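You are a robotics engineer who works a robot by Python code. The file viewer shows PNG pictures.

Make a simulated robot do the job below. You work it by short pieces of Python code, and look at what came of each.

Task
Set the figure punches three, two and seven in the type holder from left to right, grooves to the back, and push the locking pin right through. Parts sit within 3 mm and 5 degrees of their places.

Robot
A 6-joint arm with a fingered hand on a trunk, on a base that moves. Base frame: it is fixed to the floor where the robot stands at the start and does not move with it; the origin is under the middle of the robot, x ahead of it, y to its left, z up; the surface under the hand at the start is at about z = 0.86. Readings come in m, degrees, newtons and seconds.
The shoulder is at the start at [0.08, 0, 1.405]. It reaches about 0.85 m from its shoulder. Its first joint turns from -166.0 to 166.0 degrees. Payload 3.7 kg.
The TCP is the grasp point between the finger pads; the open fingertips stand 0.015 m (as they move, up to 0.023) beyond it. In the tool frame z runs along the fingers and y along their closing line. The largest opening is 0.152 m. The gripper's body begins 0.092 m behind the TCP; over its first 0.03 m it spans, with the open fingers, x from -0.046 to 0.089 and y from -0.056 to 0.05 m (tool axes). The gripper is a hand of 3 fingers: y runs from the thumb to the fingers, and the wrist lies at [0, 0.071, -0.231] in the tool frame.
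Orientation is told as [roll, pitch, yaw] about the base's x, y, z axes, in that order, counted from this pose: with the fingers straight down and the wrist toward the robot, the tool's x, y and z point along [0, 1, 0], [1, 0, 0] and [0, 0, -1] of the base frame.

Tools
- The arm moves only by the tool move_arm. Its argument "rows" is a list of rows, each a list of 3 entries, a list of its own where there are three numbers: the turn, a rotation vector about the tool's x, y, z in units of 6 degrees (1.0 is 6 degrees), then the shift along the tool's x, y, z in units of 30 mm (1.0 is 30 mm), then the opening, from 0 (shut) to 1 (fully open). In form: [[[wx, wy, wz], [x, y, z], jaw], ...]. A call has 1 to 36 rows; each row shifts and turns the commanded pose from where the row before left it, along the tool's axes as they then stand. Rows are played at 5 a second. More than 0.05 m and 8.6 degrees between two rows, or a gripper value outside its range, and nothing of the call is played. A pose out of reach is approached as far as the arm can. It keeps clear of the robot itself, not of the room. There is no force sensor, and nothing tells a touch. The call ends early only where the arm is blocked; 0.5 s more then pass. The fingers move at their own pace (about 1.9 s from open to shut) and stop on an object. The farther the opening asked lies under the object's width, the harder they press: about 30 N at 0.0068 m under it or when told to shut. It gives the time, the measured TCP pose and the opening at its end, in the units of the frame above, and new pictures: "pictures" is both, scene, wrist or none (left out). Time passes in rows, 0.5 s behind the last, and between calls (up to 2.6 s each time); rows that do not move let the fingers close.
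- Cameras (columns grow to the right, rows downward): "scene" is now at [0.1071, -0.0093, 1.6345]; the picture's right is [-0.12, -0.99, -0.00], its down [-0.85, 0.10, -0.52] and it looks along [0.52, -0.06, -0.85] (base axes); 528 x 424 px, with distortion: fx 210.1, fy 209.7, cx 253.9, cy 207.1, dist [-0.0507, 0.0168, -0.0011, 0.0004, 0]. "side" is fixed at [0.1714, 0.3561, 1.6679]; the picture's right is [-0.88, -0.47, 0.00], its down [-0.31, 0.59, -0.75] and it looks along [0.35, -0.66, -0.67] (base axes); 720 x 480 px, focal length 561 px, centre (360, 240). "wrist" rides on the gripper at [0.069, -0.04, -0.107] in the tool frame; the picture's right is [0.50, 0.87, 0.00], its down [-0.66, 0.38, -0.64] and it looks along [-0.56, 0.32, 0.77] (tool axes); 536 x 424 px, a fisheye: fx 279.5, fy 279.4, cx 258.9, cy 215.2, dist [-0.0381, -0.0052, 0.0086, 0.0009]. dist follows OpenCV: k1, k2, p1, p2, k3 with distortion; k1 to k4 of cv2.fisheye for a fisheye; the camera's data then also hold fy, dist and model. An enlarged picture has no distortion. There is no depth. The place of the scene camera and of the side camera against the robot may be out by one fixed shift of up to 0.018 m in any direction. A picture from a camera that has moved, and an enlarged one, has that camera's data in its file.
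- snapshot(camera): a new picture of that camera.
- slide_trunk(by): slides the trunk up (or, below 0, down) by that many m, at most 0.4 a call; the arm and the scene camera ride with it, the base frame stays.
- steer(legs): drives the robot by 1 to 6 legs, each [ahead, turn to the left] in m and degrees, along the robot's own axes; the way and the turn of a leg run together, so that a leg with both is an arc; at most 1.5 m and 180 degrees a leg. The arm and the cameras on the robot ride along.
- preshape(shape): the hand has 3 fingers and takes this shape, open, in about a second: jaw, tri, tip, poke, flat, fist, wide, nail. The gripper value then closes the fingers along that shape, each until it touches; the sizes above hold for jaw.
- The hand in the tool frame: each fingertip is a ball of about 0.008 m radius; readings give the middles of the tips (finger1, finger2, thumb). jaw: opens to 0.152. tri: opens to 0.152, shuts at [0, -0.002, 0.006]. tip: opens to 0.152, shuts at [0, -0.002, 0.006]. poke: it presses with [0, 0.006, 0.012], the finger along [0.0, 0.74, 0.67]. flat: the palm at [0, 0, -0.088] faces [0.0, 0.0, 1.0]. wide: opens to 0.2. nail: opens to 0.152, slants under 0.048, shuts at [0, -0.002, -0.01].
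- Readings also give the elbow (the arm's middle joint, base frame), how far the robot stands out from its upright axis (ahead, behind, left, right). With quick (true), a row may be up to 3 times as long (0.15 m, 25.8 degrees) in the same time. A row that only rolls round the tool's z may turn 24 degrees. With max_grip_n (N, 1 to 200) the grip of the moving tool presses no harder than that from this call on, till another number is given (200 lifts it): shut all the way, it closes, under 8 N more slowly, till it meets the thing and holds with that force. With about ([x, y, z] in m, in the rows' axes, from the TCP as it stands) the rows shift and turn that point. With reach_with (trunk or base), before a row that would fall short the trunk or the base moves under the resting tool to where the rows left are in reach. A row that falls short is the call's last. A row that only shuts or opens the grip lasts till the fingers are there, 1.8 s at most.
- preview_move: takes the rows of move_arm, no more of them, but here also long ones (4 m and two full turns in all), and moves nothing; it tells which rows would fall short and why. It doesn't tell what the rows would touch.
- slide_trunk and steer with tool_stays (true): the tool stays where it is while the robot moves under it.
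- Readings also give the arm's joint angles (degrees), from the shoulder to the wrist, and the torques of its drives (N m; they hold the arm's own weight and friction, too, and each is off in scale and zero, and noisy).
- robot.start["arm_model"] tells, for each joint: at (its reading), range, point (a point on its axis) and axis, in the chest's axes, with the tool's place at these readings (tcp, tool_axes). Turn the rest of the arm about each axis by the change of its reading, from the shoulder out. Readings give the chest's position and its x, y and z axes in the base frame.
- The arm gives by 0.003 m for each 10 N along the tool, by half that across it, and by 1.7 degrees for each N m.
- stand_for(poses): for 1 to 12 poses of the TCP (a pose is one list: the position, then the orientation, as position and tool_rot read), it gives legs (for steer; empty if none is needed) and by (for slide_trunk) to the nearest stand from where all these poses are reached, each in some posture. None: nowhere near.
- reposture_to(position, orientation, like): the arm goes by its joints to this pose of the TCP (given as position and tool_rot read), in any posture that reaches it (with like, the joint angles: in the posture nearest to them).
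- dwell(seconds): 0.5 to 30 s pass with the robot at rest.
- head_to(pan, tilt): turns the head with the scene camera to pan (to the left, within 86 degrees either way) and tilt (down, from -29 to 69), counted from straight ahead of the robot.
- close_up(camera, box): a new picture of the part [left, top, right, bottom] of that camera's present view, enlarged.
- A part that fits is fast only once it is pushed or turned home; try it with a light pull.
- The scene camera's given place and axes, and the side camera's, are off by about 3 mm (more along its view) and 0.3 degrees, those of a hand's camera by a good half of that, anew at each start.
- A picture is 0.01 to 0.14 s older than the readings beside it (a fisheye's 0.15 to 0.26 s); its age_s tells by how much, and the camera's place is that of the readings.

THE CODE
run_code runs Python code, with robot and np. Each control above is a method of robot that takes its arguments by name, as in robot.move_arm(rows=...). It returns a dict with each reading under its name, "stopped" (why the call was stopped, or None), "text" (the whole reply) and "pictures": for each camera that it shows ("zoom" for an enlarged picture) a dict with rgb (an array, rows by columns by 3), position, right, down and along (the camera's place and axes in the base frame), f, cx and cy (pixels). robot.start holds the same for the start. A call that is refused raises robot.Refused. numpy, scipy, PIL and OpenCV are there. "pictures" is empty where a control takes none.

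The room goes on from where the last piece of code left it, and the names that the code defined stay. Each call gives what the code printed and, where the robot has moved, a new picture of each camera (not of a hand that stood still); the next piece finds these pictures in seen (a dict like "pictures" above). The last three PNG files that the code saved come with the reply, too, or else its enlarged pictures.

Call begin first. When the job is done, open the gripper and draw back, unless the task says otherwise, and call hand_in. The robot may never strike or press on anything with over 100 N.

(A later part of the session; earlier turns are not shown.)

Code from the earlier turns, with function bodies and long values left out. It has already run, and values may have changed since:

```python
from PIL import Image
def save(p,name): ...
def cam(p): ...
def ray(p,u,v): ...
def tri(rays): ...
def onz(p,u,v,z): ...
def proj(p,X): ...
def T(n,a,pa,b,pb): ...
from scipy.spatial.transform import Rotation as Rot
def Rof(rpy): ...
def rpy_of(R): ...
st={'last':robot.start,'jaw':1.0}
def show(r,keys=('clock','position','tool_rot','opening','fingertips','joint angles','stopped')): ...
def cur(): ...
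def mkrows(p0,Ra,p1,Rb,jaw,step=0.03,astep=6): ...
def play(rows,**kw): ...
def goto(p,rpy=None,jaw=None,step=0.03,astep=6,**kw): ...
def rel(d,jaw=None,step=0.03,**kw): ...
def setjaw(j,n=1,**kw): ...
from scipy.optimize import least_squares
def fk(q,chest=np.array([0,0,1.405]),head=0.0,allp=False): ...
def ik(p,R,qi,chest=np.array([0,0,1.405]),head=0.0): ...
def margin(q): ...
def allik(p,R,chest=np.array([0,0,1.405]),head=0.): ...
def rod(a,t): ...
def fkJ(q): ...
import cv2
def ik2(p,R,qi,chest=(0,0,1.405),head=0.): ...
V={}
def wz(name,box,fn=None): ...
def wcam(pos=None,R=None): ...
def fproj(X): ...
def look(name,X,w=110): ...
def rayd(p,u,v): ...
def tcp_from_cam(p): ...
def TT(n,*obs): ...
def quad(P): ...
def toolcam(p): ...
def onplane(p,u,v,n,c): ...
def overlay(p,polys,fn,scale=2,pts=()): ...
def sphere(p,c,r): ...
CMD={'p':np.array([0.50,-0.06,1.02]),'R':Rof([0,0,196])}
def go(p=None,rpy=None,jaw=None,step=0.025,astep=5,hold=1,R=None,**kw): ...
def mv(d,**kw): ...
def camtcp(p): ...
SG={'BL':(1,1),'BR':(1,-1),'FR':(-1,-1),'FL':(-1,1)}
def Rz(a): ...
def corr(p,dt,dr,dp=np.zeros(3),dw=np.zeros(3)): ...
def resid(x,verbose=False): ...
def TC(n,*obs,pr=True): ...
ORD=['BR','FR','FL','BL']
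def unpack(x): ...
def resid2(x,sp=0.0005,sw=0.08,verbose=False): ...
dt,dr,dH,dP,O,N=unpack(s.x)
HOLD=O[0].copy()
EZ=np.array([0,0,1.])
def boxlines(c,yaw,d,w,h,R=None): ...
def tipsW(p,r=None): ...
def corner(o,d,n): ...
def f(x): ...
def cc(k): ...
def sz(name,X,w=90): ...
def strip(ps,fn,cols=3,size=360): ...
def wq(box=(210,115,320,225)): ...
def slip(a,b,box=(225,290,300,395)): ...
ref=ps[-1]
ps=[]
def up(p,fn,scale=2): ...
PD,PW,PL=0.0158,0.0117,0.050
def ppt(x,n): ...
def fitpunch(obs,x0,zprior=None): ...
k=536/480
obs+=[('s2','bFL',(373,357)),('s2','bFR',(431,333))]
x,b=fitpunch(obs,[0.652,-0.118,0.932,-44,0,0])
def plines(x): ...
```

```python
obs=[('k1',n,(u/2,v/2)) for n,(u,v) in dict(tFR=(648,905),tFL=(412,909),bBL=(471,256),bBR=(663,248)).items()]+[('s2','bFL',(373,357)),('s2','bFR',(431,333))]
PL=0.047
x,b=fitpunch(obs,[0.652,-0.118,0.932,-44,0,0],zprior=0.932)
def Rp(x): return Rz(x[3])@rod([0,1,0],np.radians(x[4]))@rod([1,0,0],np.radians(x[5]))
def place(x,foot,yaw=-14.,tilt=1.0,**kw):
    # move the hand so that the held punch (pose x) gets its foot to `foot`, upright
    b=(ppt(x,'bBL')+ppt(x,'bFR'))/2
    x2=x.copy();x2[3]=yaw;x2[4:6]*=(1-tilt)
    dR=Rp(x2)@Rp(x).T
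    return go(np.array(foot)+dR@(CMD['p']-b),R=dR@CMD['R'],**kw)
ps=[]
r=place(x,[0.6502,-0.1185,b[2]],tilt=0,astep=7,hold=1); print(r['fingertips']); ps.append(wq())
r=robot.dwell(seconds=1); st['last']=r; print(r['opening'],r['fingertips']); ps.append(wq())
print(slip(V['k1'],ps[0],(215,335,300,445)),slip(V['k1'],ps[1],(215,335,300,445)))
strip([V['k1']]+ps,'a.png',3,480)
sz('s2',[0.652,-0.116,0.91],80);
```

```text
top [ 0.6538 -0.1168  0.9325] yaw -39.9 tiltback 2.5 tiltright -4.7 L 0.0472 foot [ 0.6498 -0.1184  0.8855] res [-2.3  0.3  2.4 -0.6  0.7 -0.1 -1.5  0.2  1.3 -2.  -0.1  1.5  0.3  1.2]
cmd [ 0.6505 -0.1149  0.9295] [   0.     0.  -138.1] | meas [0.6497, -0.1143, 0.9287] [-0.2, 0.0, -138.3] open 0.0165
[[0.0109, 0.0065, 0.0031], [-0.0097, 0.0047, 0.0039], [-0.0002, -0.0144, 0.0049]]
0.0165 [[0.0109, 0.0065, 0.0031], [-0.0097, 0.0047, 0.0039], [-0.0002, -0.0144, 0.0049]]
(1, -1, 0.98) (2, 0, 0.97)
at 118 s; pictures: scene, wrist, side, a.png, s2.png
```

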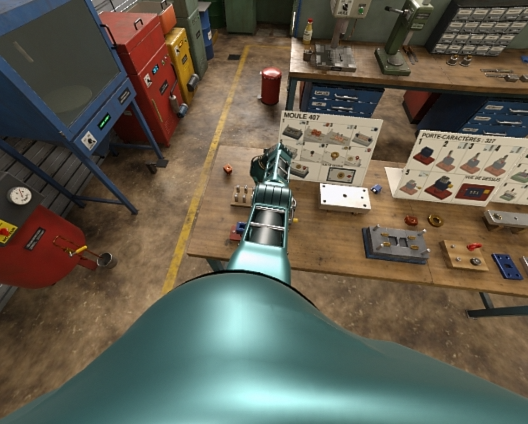

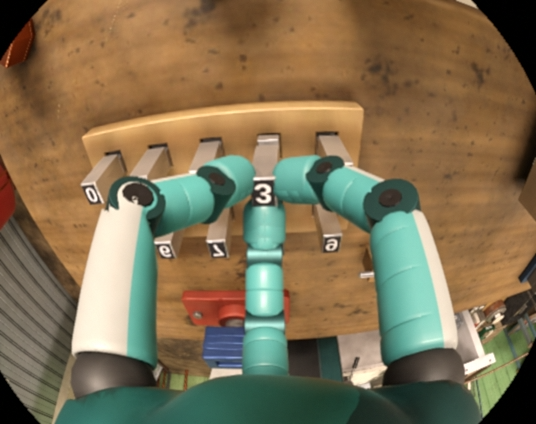

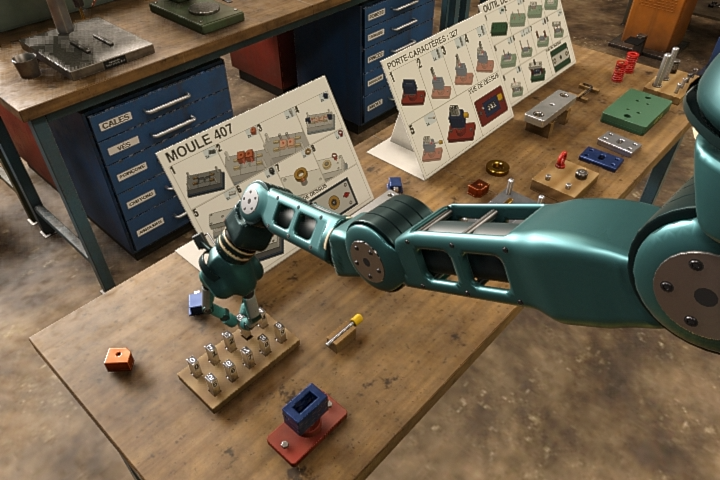

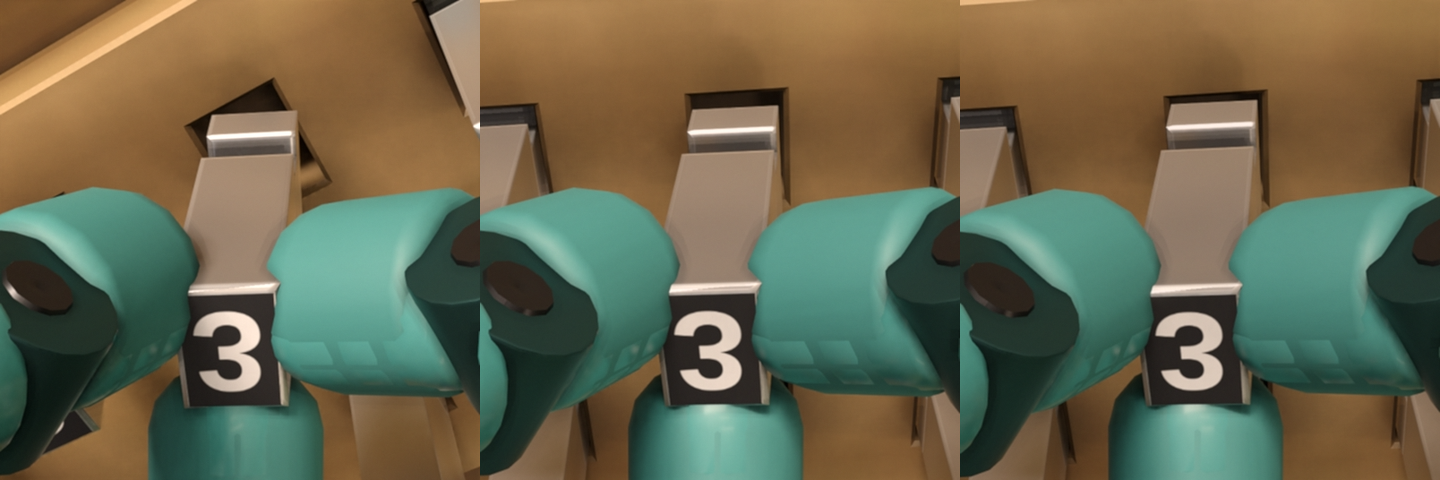

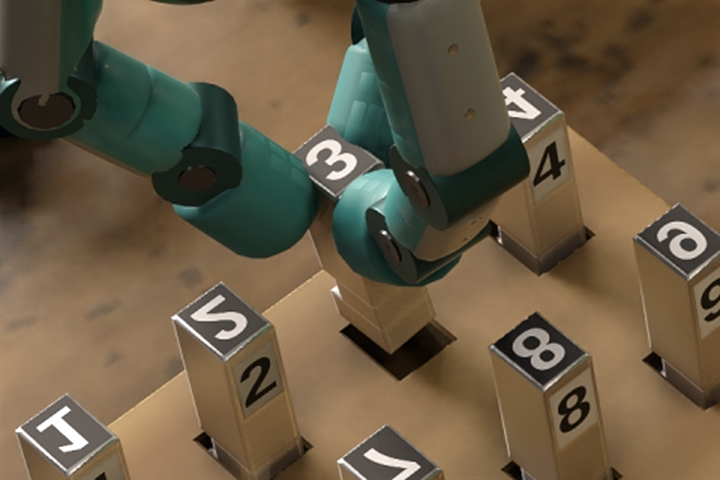

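```python
ref=ps[-1]; ps=[]
for i in range(3):
    r=robot.dwell(seconds=1.5); st['last']=r; ps.append(wq()); a=slip(ref,ps[-1],(215,335,300,445)); b_=slip(ref,ps[-1],(240,135,320,185)); print(r['clock'],r['opening'],r['fingertips'],a,b_)
    if np.hypot(*a[:2])>6 or np.hypot(*b_[:2])>22: break
strip(ps,'a.png',3,480)
sz('s2',[0.652,-0.116,0.91],80);
```

```text
119.5 0.017 [[0.0109, 0.0065, 0.0031], [-0.0097, 0.0047, 0.0039], [-0.0001, -0.0145, 0.004]] (1, 1, 0.99) (-1, 3, 0.99)
121.0 0.0176 [[0.0109, 0.0065, 0.0031], [-0.0097, 0.0047, 0.0039], [0.0001, -0.0132, 0.0035]] (2, 1, 0.99) (-11, 4, 0.99)
122.5 0.0171 [[0.0109, 0.0065, 0.0031], [-0.0097, 0.0047, 0.0039], [0.0001, -0.0132, 0.0035]] (3, 1, 1.0) (-5, 0, 1.0)
at 123 s; pictures: scene, wrist, side, a.png, s2.png
```

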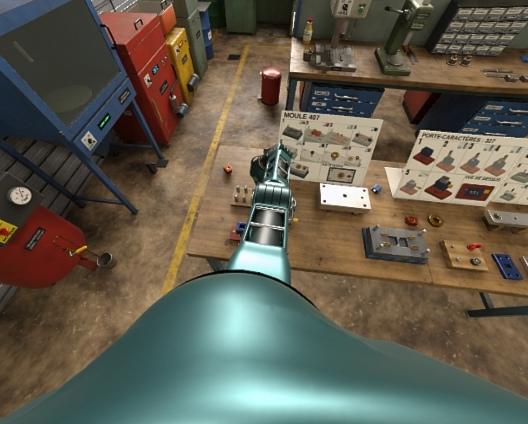

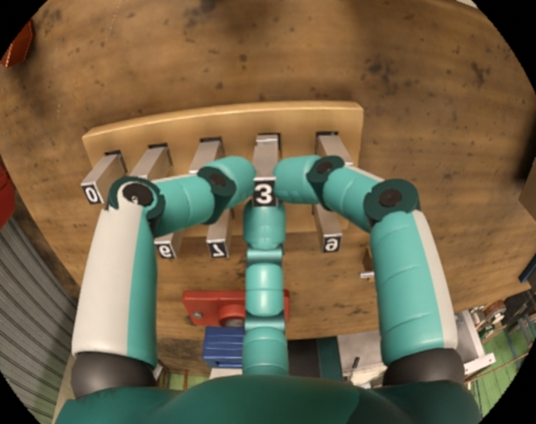

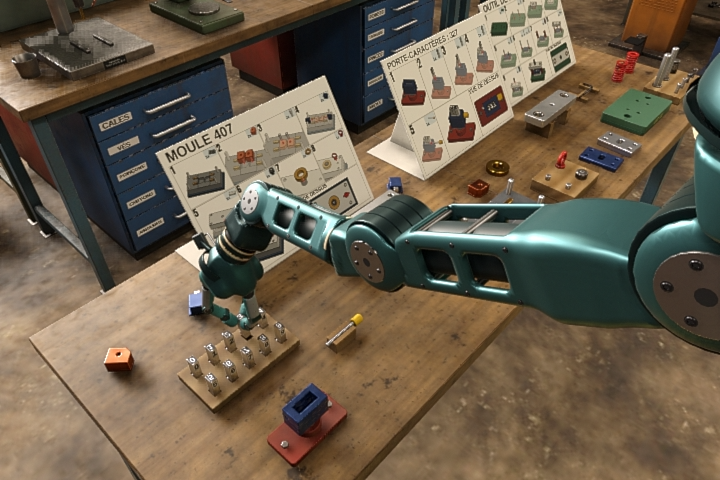

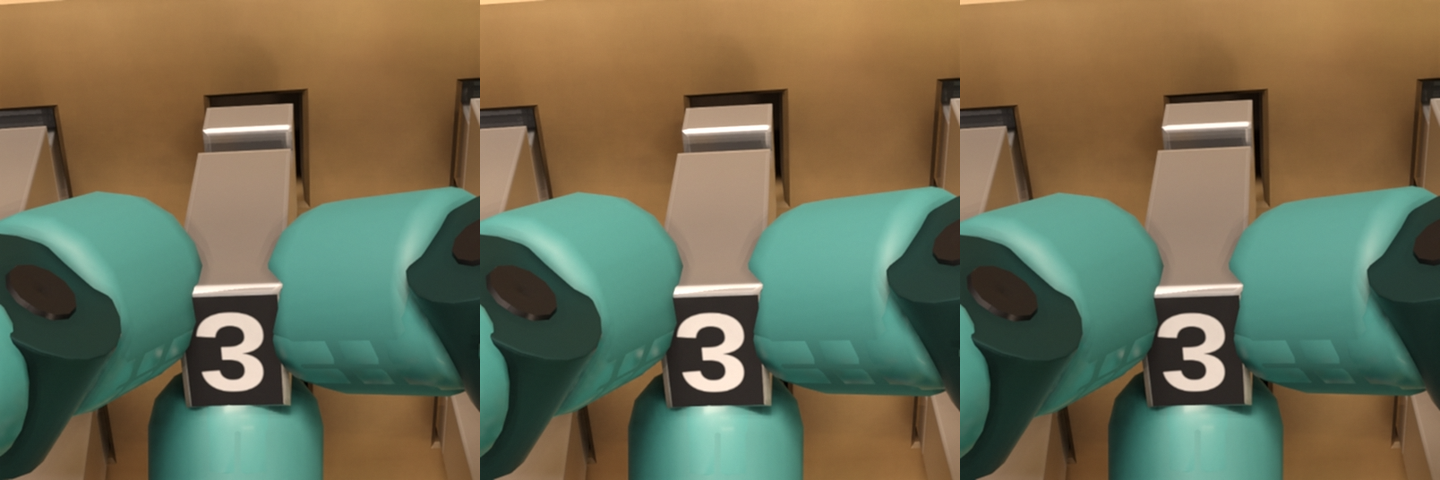

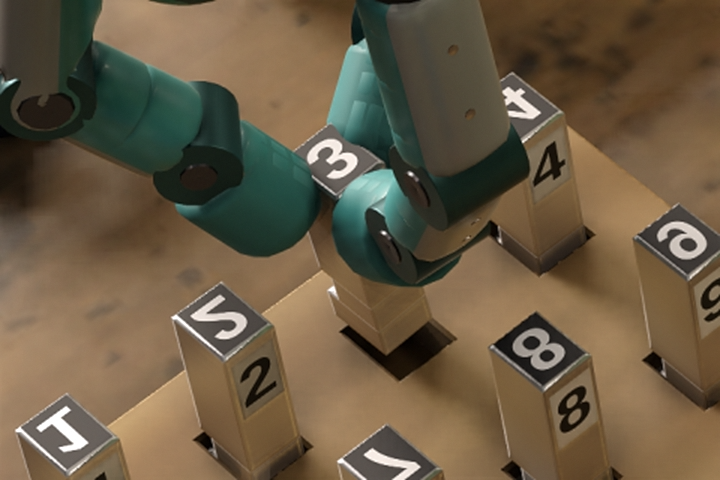

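```python
def smooth(p1,Rb=None,n=10,hold=1,jaw=None,**kw):
    p0,Ra=CMD['p'],CMD['R']; Rb=Ra if Rb is None else Rb; p1=np.array(p1,float); j=st['jaw'] if jaw is None else jaw
    w=Rot.from_matrix(Ra.T@Rb).as_rotvec(); s=(1-np.cos(np.linspace(0,np.pi,n+1)))/2; rows=[];R=Ra.copy()
    for ds in np.diff(s):
        rows.append([list(map(float,np.degrees(w)*ds/6)),list(map(float,R.T@((p1-p0)*ds)/0.03)),float(j)]); R=R@Rot.from_rotvec(w*ds).as_matrix()
    rows+=[[[0,0,0],[0,0,0],float(j)]]*hold
    r=play(rows,**kw); CMD['p']=p1.copy(); CMD['R']=Rb.copy()
    print('cmd',p1,np.round(rpy_of(Rb),1),'| meas',r['position'],r['tool_rot'],'open',r['opening'],r['fingertips']); return r
HB=Rz(-14.5)@np.array([1.,0,0]); HL=Rz(-14.5)@np.array([0,1.,0])
tgt=HOLD[:3]+0.009*HL; tgt[2]=0.995
for p_ in (tgt,tgt-[0,0,0.05]): print(ik2(p_,CMD['R'],st['last']['joint angles'],st['last']['chest position']))
ref=ps[-1]; ps=[]
smooth(CMD['p']+[0,0,0.0655],n=9,hold=0); ps.append(wq()); a=slip(ref,ps[-1],(215,335,300,445)); print(a)
if np.hypot(*a[:2])<10 and a[2]>0.8:
    smooth(tgt,n=16,hold=2); ps.append(wq()); print(slip(ref,ps[-1],(215,335,300,445)))
    p=wz('k2',[200,90,330,220]); camtcp(p)
    sz('s3',HOLD[:3]+[0,0,0.015],80)
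strip(ps,'a.png',2,480)
```

```text
(array([ 10.3643,  12.1996,   0.    , 113.9731,  30.8952, -97.7558,
       139.8628]), np.float64(1.2935766502798425e-06))
(array([ 10.3634,   8.8743,   0.    , 106.7989,  30.5907, -88.7245,
       134.493 ]), np.float64(2.0568183046148776e-06))
cmd [ 0.6505 -0.1149  0.995 ] [   0.     0.  -138.1] | meas [0.6503, -0.1144, 0.9956] [-0.2, 0.0, -138.3] open 0.0171 [[0.0104, 0.0061, 0.004], [-0.0097, 0.0047, 0.0039], [0.0001, -0.0132, 0.0035]]
(1, -1, 1.0)
cmd [ 0.4637 -0.0138  0.995 ] [   0.     0.  -138.1] | meas [0.464, -0.0141, 0.996] [-0.2, 0.1, -138.3] open 0.0172 [[0.0104, 0.0061, 0.004], [-0.0097, 0.0047, 0.0039], [0.0001, -0.0132, 0.0035]]
(1, -3, 1.0)
   camtcp [ 0.4633 -0.0146  0.995 ] [  -0.19    0.11 -138.36]
at 129 s; pictures: scene, wrist, side, k2.png, s3.png, a.png
```

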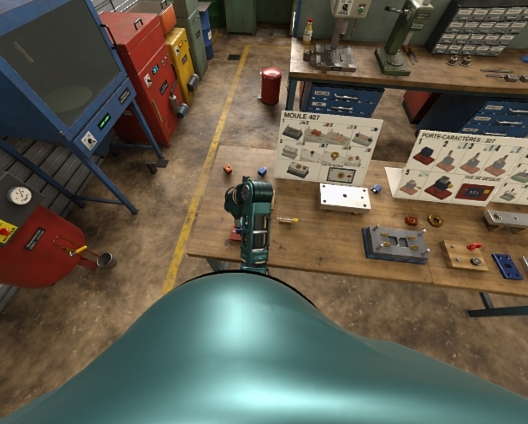

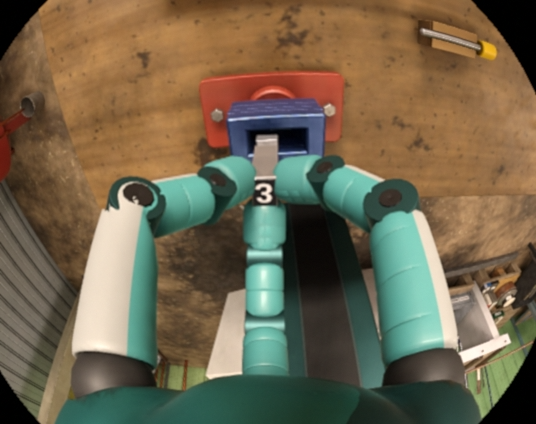

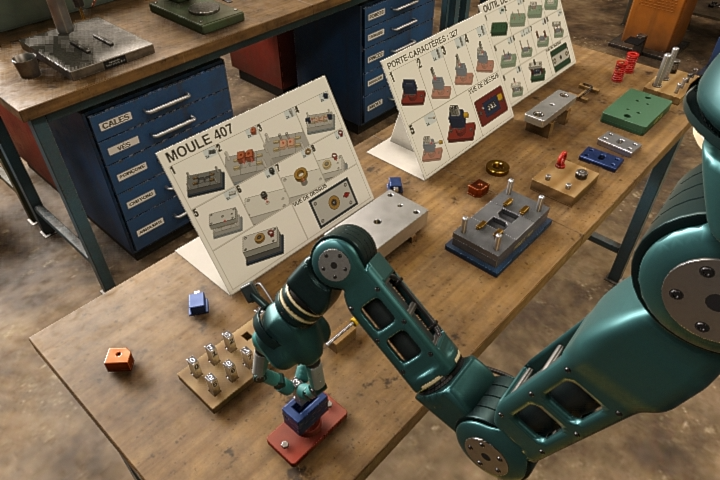

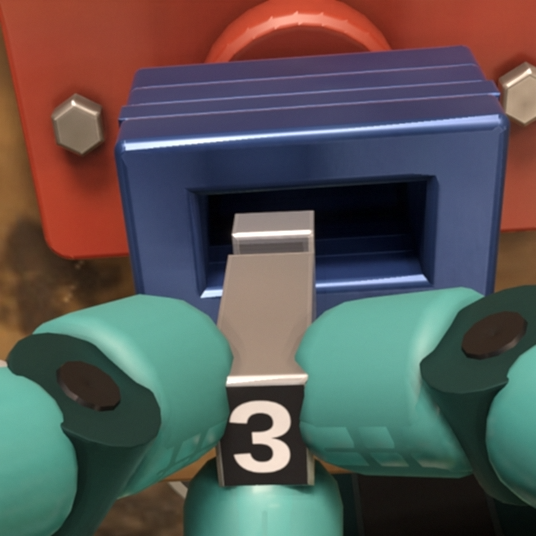

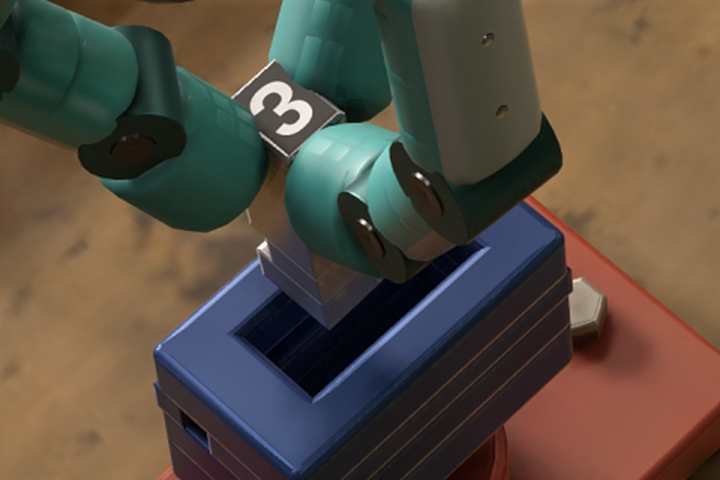

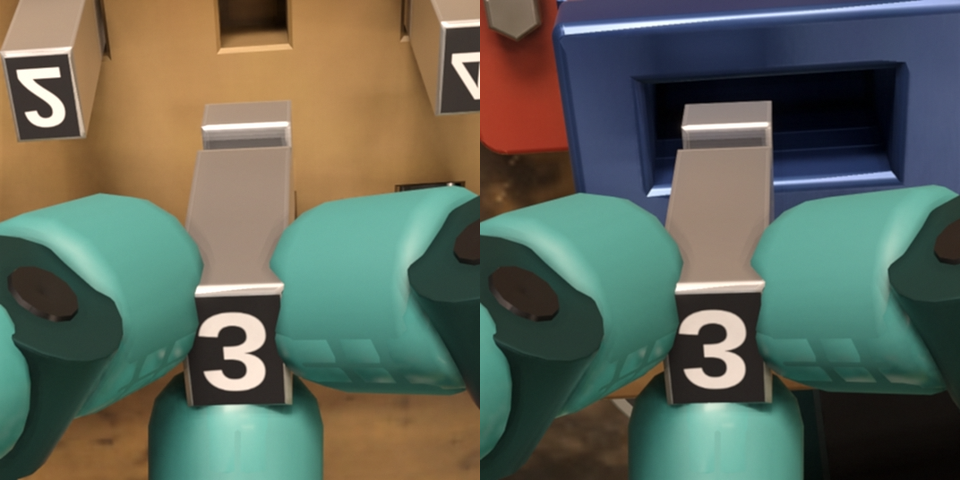

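```python
HOLD[3]=-14.4
def refcam(k,pts):
    q=cc(k)
    def f(d):
        z=dict(q);z['position']=q['position']+d
        return np.concatenate([(proj(z,corner(HOLD,dH,n))-np.array(uv))/1.5 for n,uv in pts.items()]+[d/0.0008])
    s=least_squares(f,np.zeros(3),x_scale=1e-3); print(k,'cam shift mm',np.round(s.x*1000,2),'res',np.round(s.fun[:-3]*1.5,1))
    z=dict(q);z['position']=q['position']+s.x; return z
def fit2(obs,x0):
    def f(x): return np.concatenate([(proj(c,ppt(x,n))-np.array(uv))/1.5 for c,n,uv in obs]+[[(x[6]-PL)/0.001]])
    s=least_squares(f,np.r_[x0[:6],PL],x_scale=[1e-3]*3+[1]*3+[1e-3]); x=s.x
    b=(ppt(x,'bBL')+ppt(x,'bFR'))/2; d=b-HOLD[:3]; t=x[:3]-HOLD[:3]
    print('yaw %.1f tiltback %.1f tiltright %.1f L %.4f'%tuple(x[3:]),'| foot back %.1f left %.1f up %.1f'%(d@HB*1e3,d@HL*1e3,d[2]*1e3),'| top %.1f %.1f %.1f'%(t@HB*1e3,t@HL*1e3,t[2]*1e3),'res',np.round(s.fun*1.5,1)); return x,b
cw=refcam('k2',dict(BL=(187,189),BR=(438,175),FR=(433,285),FL=(199,298)))
cs=refcam('s3',dict(BL=(227,334),FL=(313,403),FR=(492,246)))
x,b=fit2([(cw,'bBL',(233,214)),(cw,'bBR',(314,211)),(cw,'tFL',(217,486)),(cw,'tFR',(314,485)),(cs,'bFL',(330,330)),(cs,'bBL',(263,274)),(cs,'tBL',(232,97)),(cs,'tBR',(274,60)),(cs,'tFR',(345,113)),(cs,'tFL',(290,157))],[0.464,-0.014,0.998,-14,0,0])
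def slotlines(): return [([corner(HOLD,dH,n) for n in ORD+ORD[:1]],'red')]
overlay(cw,plines(x)+slotlines(),'a.png');overlay(cs,plines(x)+slotlines(),'b.png')
```

```text
k2 cam shift mm [ 0.22  1.32 -0.51] res [ 0.6  1.3 -0.5 -1.3 -1.3 -0.7  0.3  0.6]
s3 cam shift mm [-0.14 -0.13 -0.45] res [ 5.1 -1.1 -0.2  0.9 -4.8  0.4]
yaw -15.7 tiltback 1.8 tiltright -2.5 L 0.0499 | foot back 1.3 left 6.7 up 9.8 | top 3.0 8.8 59.6 res [ 2.5 -0.  -3.6  1.   3.5 -0.4 -2.2 -0.1 -2.2 -0.7  1.7 -0.7 -6.7  5.
  5.6 -4.2  0.  -1.6  0.6  1.6  4.3]
at 129 s; pictures: a.png, b.png
```

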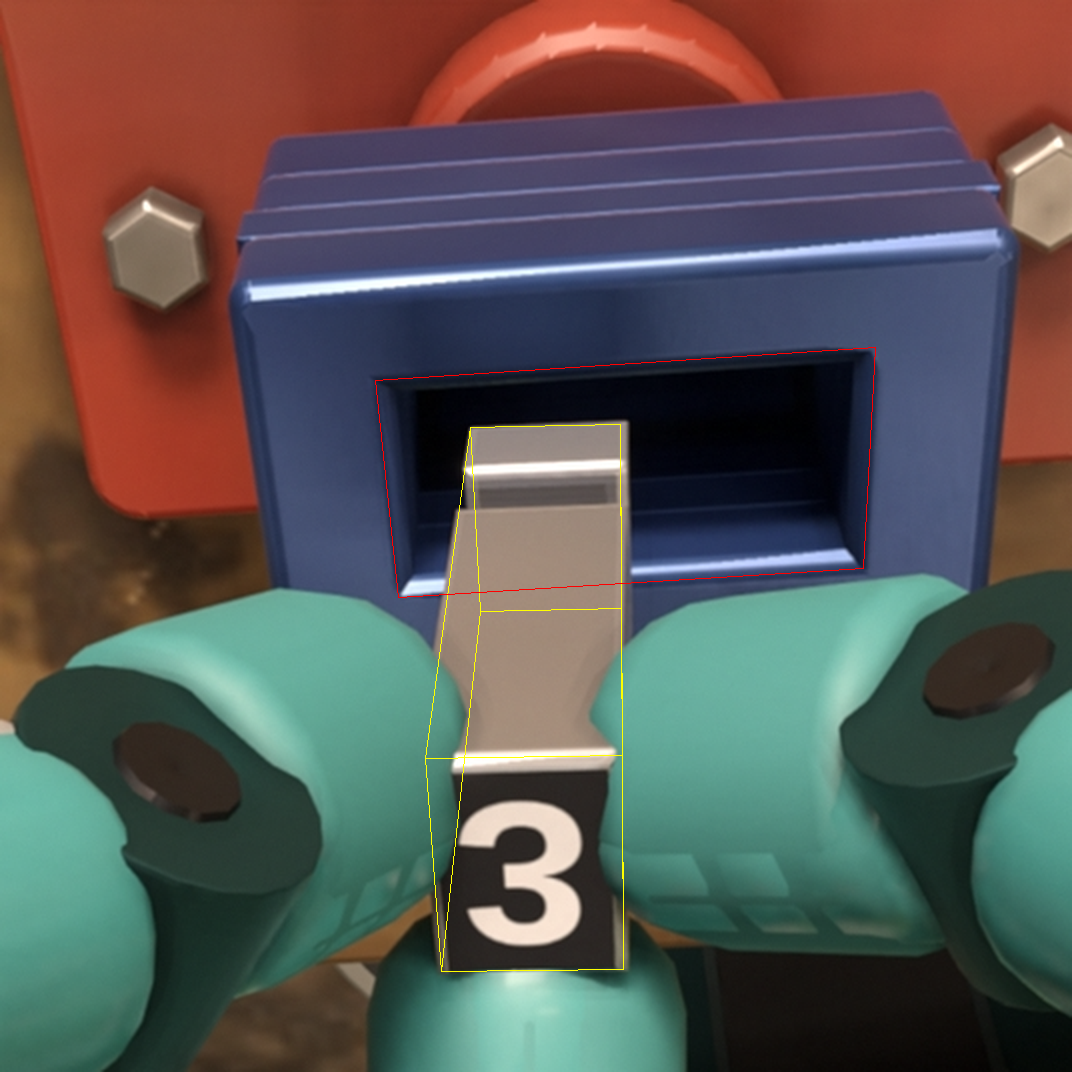

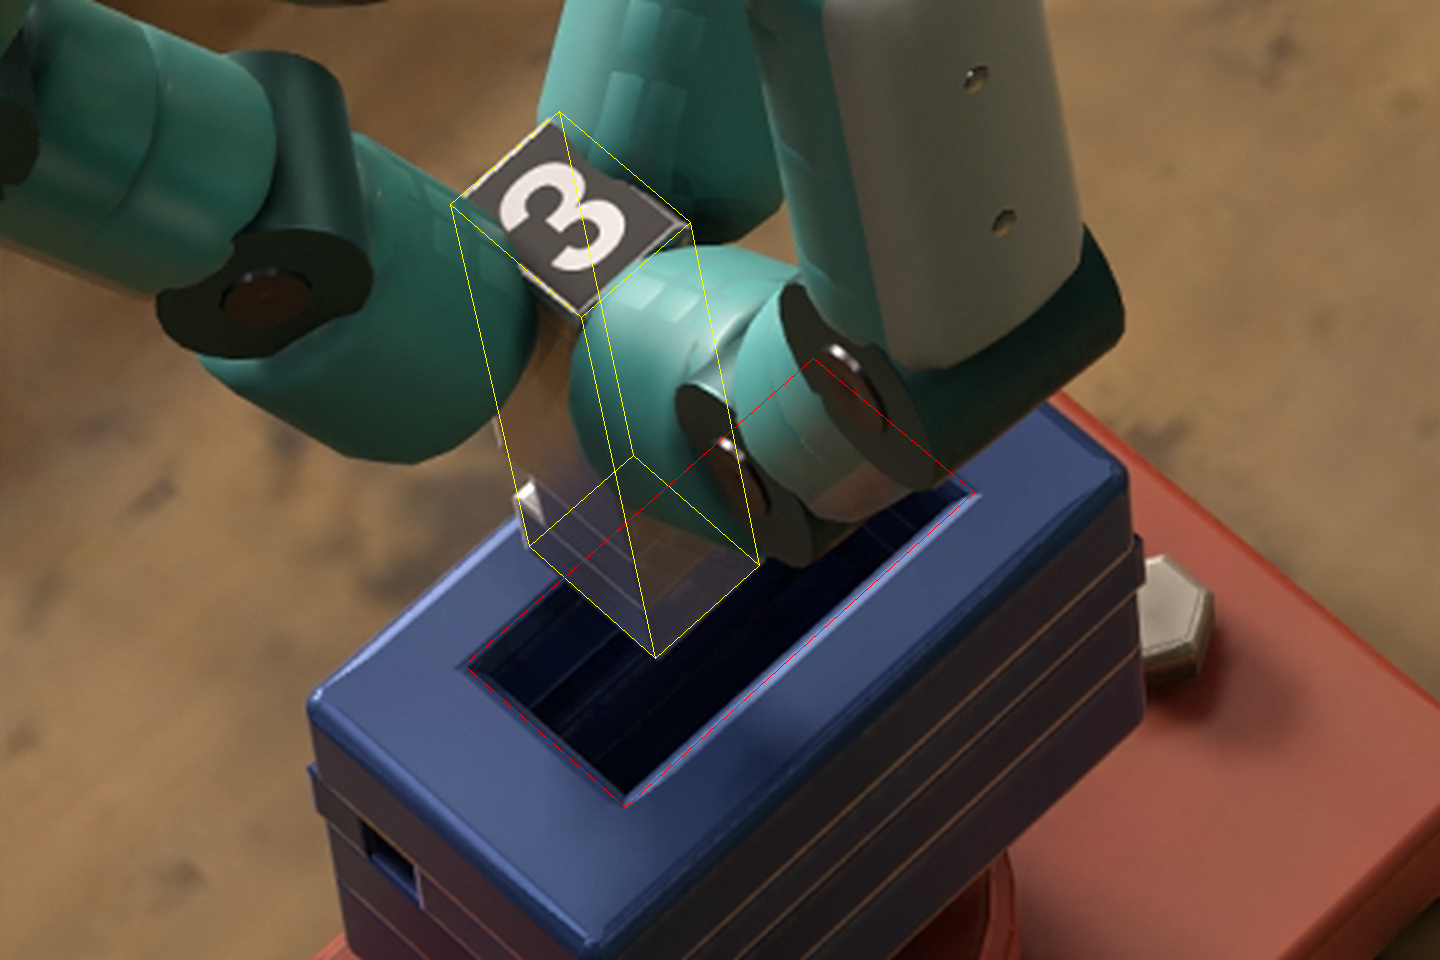

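```python
PD,PW,PL=0.016,0.012,0.050
def H(back,left,up): return HOLD[:3]+(back*HB+left*HL+up*EZ)/1000
r=place(x,H(0,10,2),yaw=-14.4,tilt=1,step=0.003,astep=1,hold=2); print(r['fingertips'])
p=wz('k3',[200,90,330,220]); camtcp(p)
sz('s3',HOLD[:3]+[0,0,0.015],80);
```

```text
cmd [ 0.4611 -0.0119  0.9872] [   0.2    3.1 -136.8] | meas [0.4612, -0.0109, 0.9881] [0.2, 3.0, -136.8] open 0.0175
[[0.0104, 0.0061, 0.004], [-0.0097, 0.0047, 0.0039], [0.0001, -0.0132, 0.0035]]
   camtcp [ 0.4603 -0.0112  0.9876] [   0.01    2.89 -136.75]
at 131 s; pictures: scene, wrist, side, k3.png, s3.png
```

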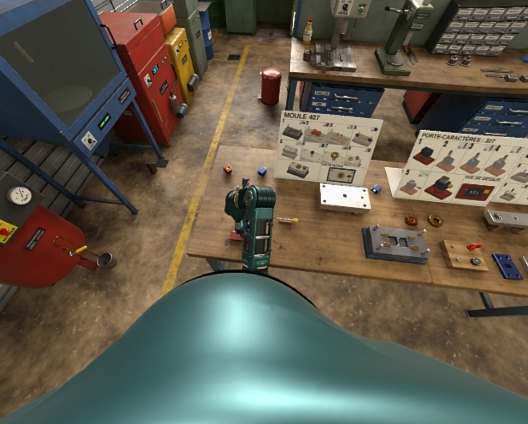

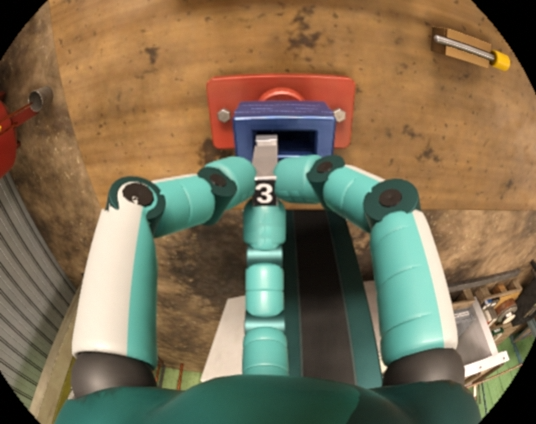

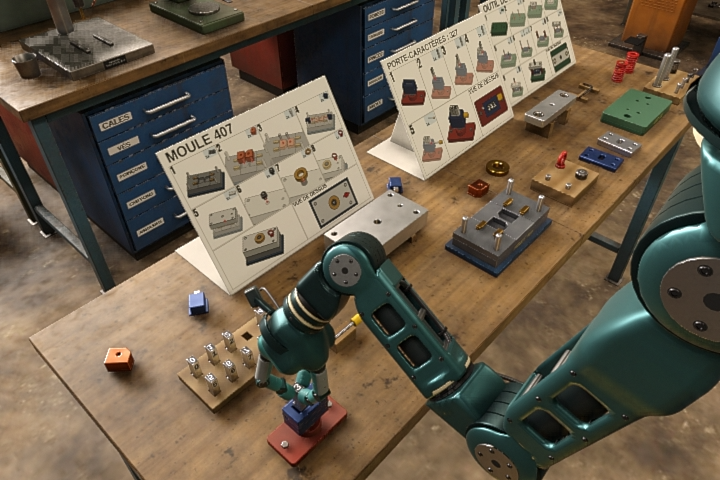

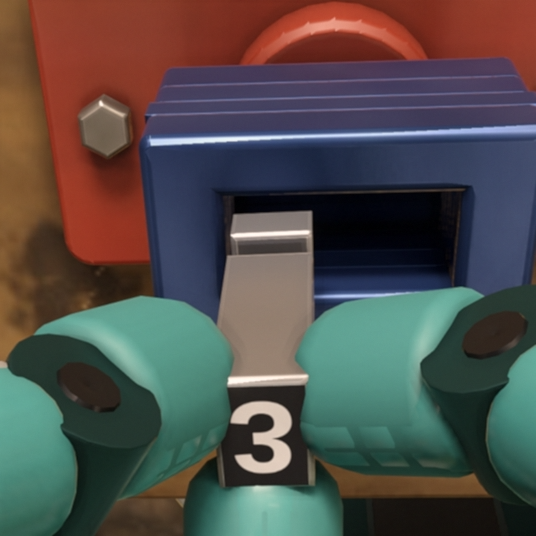

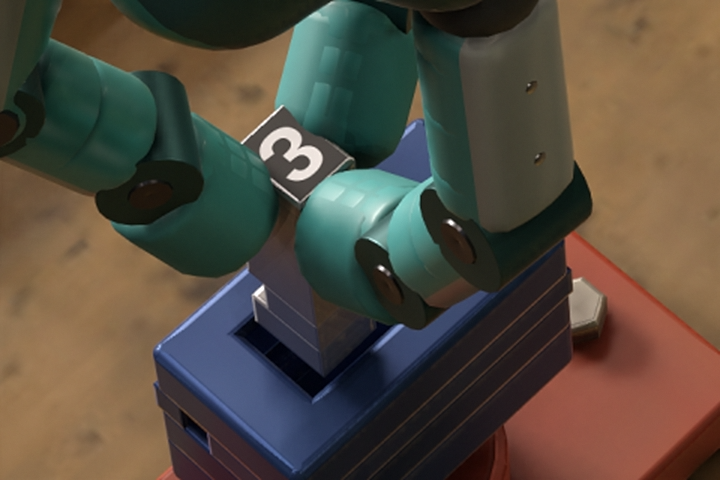

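```python
cw=refcam('k3',dict(BL=(212,190),BR=(474,184)))
cs=refcam('s3',dict(BL=(228,334),FL=(313,403)))
x,b=fit2([(cw,'bBL',(231,213)),(cw,'bBR',(312,211)),(cw,'tFL',(217,487)),(cw,'tFR',(315,486)),(cs,'bFL',(325,377)),(cs,'bBL',(256,321)),(cs,'tBR',(283,105)),(cs,'tFR',(357,162)),(cs,'tFL',(300,204))],x)
d=b-HOLD[:3]
if abs(d@HB)<0.0016:
    mv(-(d@HB)*HB*0.8,hold=0)
    r=mv([0,0,-0.010],step=0.0015,hold=1); print(r['fingertips'])
    p=wz('k4',[200,90,330,220]); camtcp(p); print(slip(V['k3'],V['k4'],(232,395,300,480)))
    sz('s3',HOLD[:3]+[0,0,0.015],80);
```

```text
k3 cam shift mm [ 0.18  0.85 -0.18] res [ 0.1  0.1 -0.6 -0.1]
s3 cam shift mm [-0.5  -0.16 -0.16] res [ 2.4 -0.9 -2.   1. ]
yaw -13.0 tiltback -0.0 tiltright -0.5 L 0.0498 | foot back -0.9 left 10.7 up 2.7 | top -1.0 11.1 52.5 res [ 2.7  1.1 -1.5 -0.2  2.4  0.4 -2.2 -0.5 -1.7  0.3 -0.1  0.4  1.6 -1.7
 -2.6 -3.1  0.9  4.1 -0.3]
cmd [ 0.4618 -0.0121  0.9872] [   0.2    3.1 -136.8] | meas [0.4613, -0.0109, 0.9882] [0.2, 3.0, -136.8] open 0.0175
cmd [ 0.4618 -0.0121  0.9772] [   0.2    3.1 -136.8] | meas [0.4611, -0.0121, 0.9774] [0.2, 3.0, -136.8] open 0.0175
[[0.0104, 0.0061, 0.004], [-0.0097, 0.0047, 0.0039], [0.0001, -0.0132, 0.0035]]
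   camtcp [ 0.462  -0.0122  0.9777] [  -0.02    2.83 -136.69]
(0, -1, 0.99)
at 134 s; pictures: scene, wrist, side, k4.png, s3.png
```

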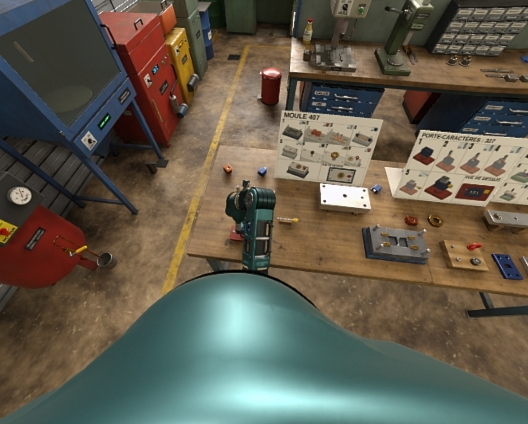

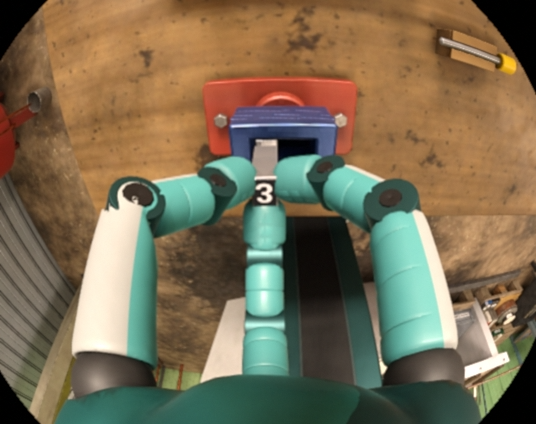

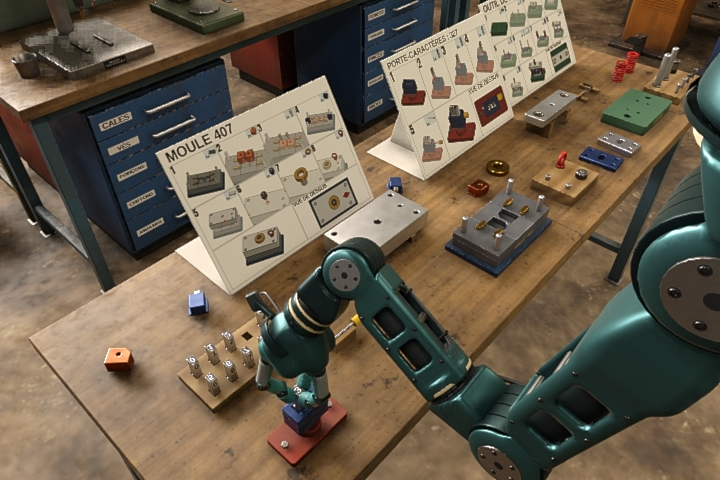

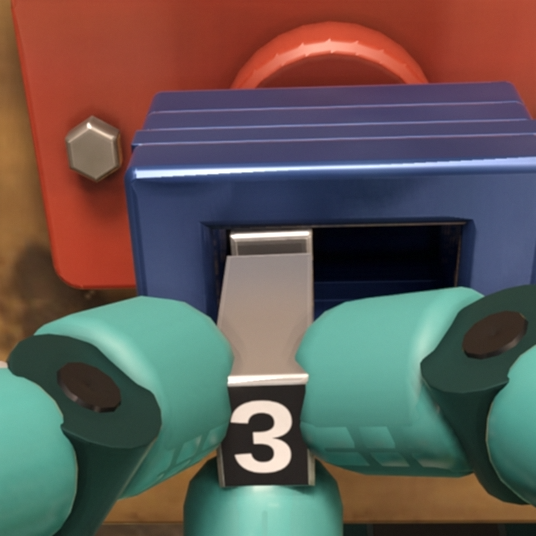

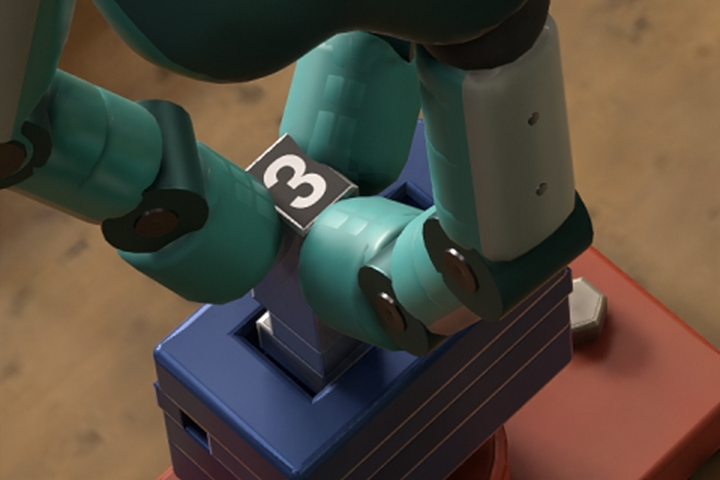

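```python
mv(0.0018*HL+[0,0,-0.004],step=0.0015,hold=0)
ps=[]
for dz in (0.006,0.003,0.002,0.002):
    r=mv([0,0,-dz],step=0.0015,hold=1); p=wq((200,90,330,220)); ps.append(p); a,_=camtcp(p); sl=slip(V['k3'],p,(232,395,300,480)); print(r['fingertips'],sl,r['joint torques'])
    if a[2]-CMD['p'][2]>0.0016 or abs(sl[1])>4: break
strip(ps,'a.png',2,480)
sz('s3',HOLD[:3]+[0,0,0.015],80);
```

```text
cmd [ 0.4623 -0.0103  0.9732] [   0.2    3.1 -136.8] | meas [0.4633, -0.0103, 0.9743] [0.2, 3.0, -136.8] open 0.0175
cmd [ 0.4623 -0.0103  0.9672] [   0.2    3.1 -136.8] | meas [0.4627, -0.0101, 0.9682] [0.2, 3.0, -136.8] open 0.0176
   camtcp [ 0.462  -0.0105  0.9679] [   0.03    2.89 -136.81]
[[0.0104, 0.0061, 0.004], [-0.0097, 0.0047, 0.0039], [0.0001, -0.0132, 0.0035]] (0, -1, 0.99) [0.01, 12.18, -0.42, 3.79, 0.73, 0.79, -0.17]
cmd [ 0.4623 -0.0103  0.9642] [   0.2    3.1 -136.8] | meas [0.4615, -0.0108, 0.9648] [0.2, 3.0, -136.8] open 0.0176
   camtcp [ 0.4618 -0.0116  0.965 ] [   0.09    2.93 -136.82]
[[0.0104, 0.0061, 0.004], [-0.0097, 0.0047, 0.0039], [0.0001, -0.0132, 0.0035]] (0, -1, 0.99) [-0.02, 12.86, -0.16, 4.15, 0.67, 0.78, -0.16]
cmd [ 0.4623 -0.0103  0.9622] [   0.2    3.1 -136.8] | meas [0.4632, -0.0103, 0.9619] [0.2, 3.0, -136.8] open 0.0175
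   camtcp [ 0.4628 -0.0111  0.9617] [   0.1     2.9  -136.75]
[[0.0104, 0.0061, 0.004], [-0.0097, 0.0047, 0.0039], [0.0001, -0.0132, 0.0035]] (0, -1, 0.99) [-0.52, 12.67, 0.0, 4.3, 0.66, 0.78, -0.22]
cmd [ 0.4623 -0.0103  0.9602] [   0.2    3.1 -136.8] | meas [0.4621, -0.0107, 0.9604] [0.2, 3.0, -136.8] open 0.0175
   camtcp [ 0.4614 -0.0099  0.9599] [   0.02    2.87 -136.76]
[[0.0104, 0.0061, 0.004], [-0.0097, 0.0047, 0.0039], [0.0001, -0.0132, 0.0035]] (0, -1, 1.0) [0.0, 11.91, 0.05, 4.16, 0.71, 0.75, -0.21]
at 139 s; pictures: scene, wrist, side, a.png, s3.png
```

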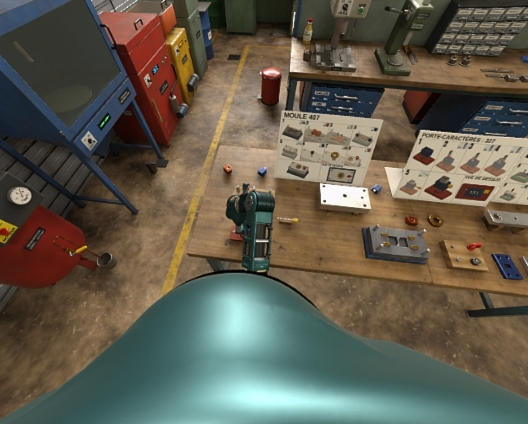

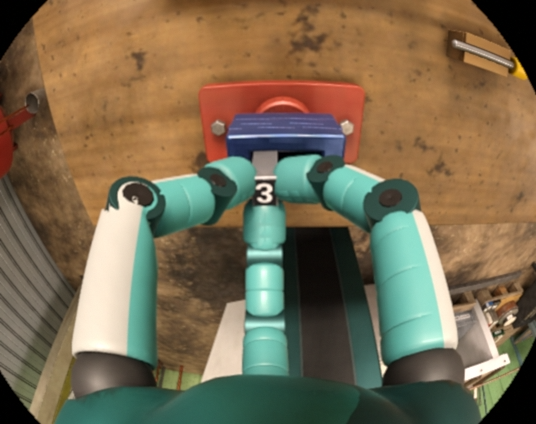

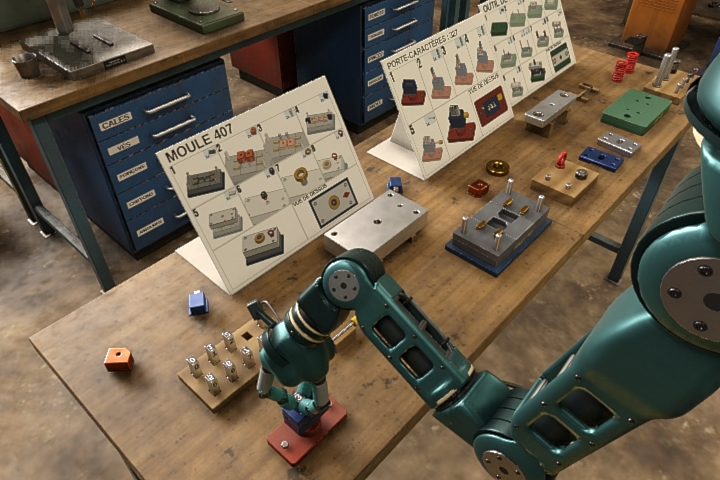

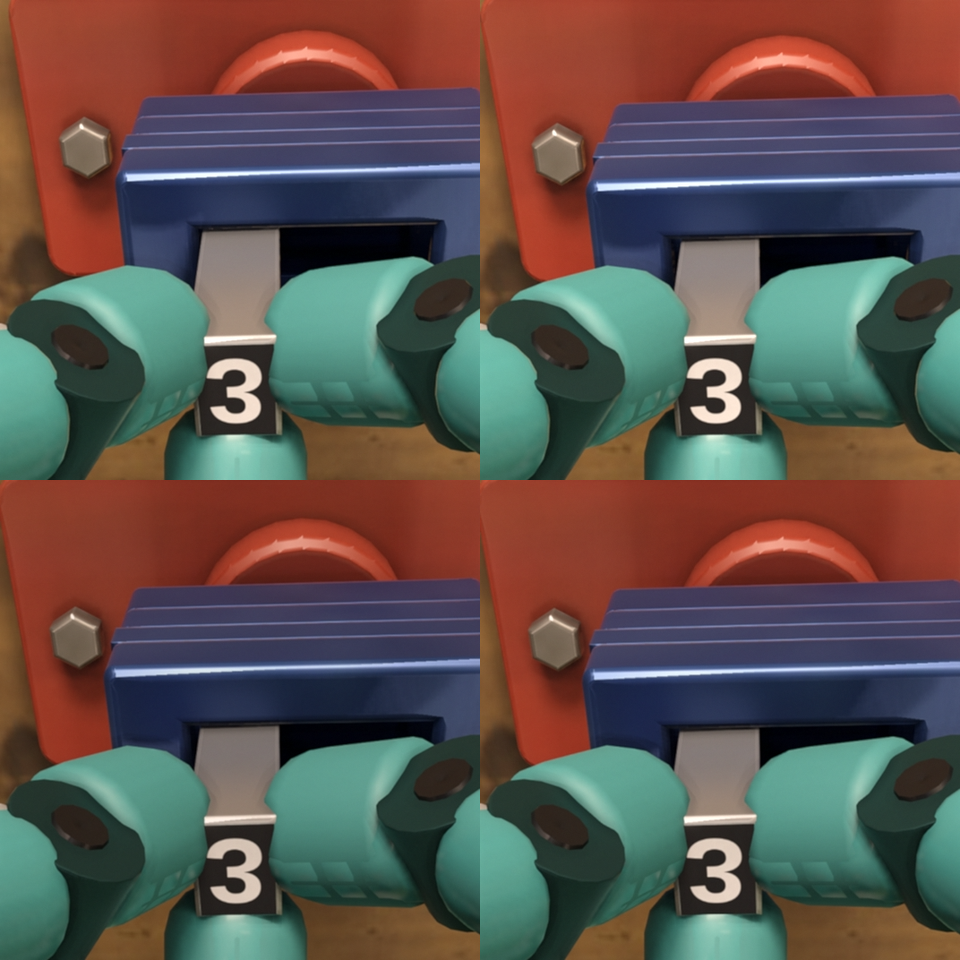

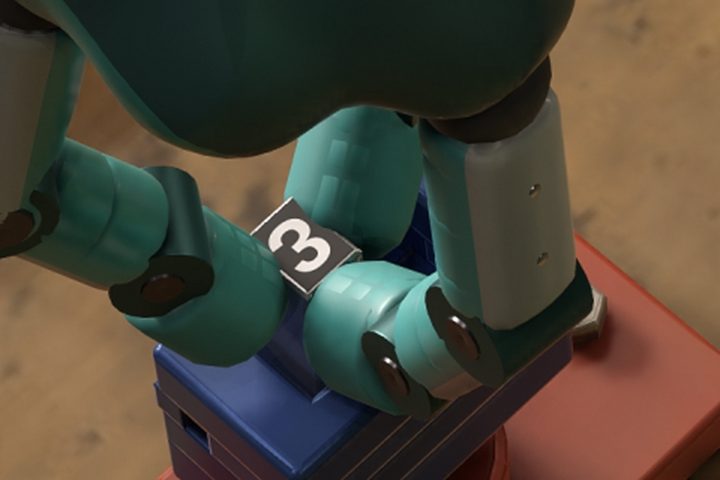

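```python
ps=[]
for dz in (0.002,0.002,0.002,0.002):
    r=mv([0,0,-dz],step=0.001,hold=1); p=wq((200,90,330,220)); ps.append(p); a,_=camtcp(p); sl=slip(V['k3'],p,(232,395,300,480)); print(r['fingertips'],sl,r['joint torques'])
    if a[2]-CMD['p'][2]>0.0016 or abs(sl[1])>4: break
strip(ps,'a.png',2,480)
sz('s3',HOLD[:3]+[0,0,0.015],80);
```

```text
cmd [ 0.4623 -0.0103  0.9582] [   0.2    3.1 -136.8] | meas [0.4631, -0.0118, 0.9596] [0.2, 3.0, -136.8] open 0.0175
   camtcp [ 0.4616 -0.0127  0.9594] [  -0.01    2.82 -136.73]
[[0.0104, 0.0061, 0.004], [-0.0097, 0.0047, 0.0039], [0.0001, -0.0132, 0.0035]] (0, -1, 0.99) [0.07, 10.85, -0.16, 3.73, 0.61, 0.57, -0.15]
cmd [ 0.4623 -0.0103  0.9562] [   0.2    3.1 -136.8] | meas [0.4631, -0.0119, 0.9592] [0.4, 3.2, -136.8] open 0.0183
   camtcp [ 0.4607 -0.0113  0.959 ] [   0.28    3.18 -136.82]
[[0.011, 0.006, 0.0032], [-0.0084, 0.0044, 0.0025], [0.0001, -0.0132, 0.0035]] (0, 1, 1.0) [-0.01, 9.15, -0.21, 3.18, 0.33, 0.49, -0.18]
at 142 s; pictures: scene, wrist, side, a.png, s3.png
```

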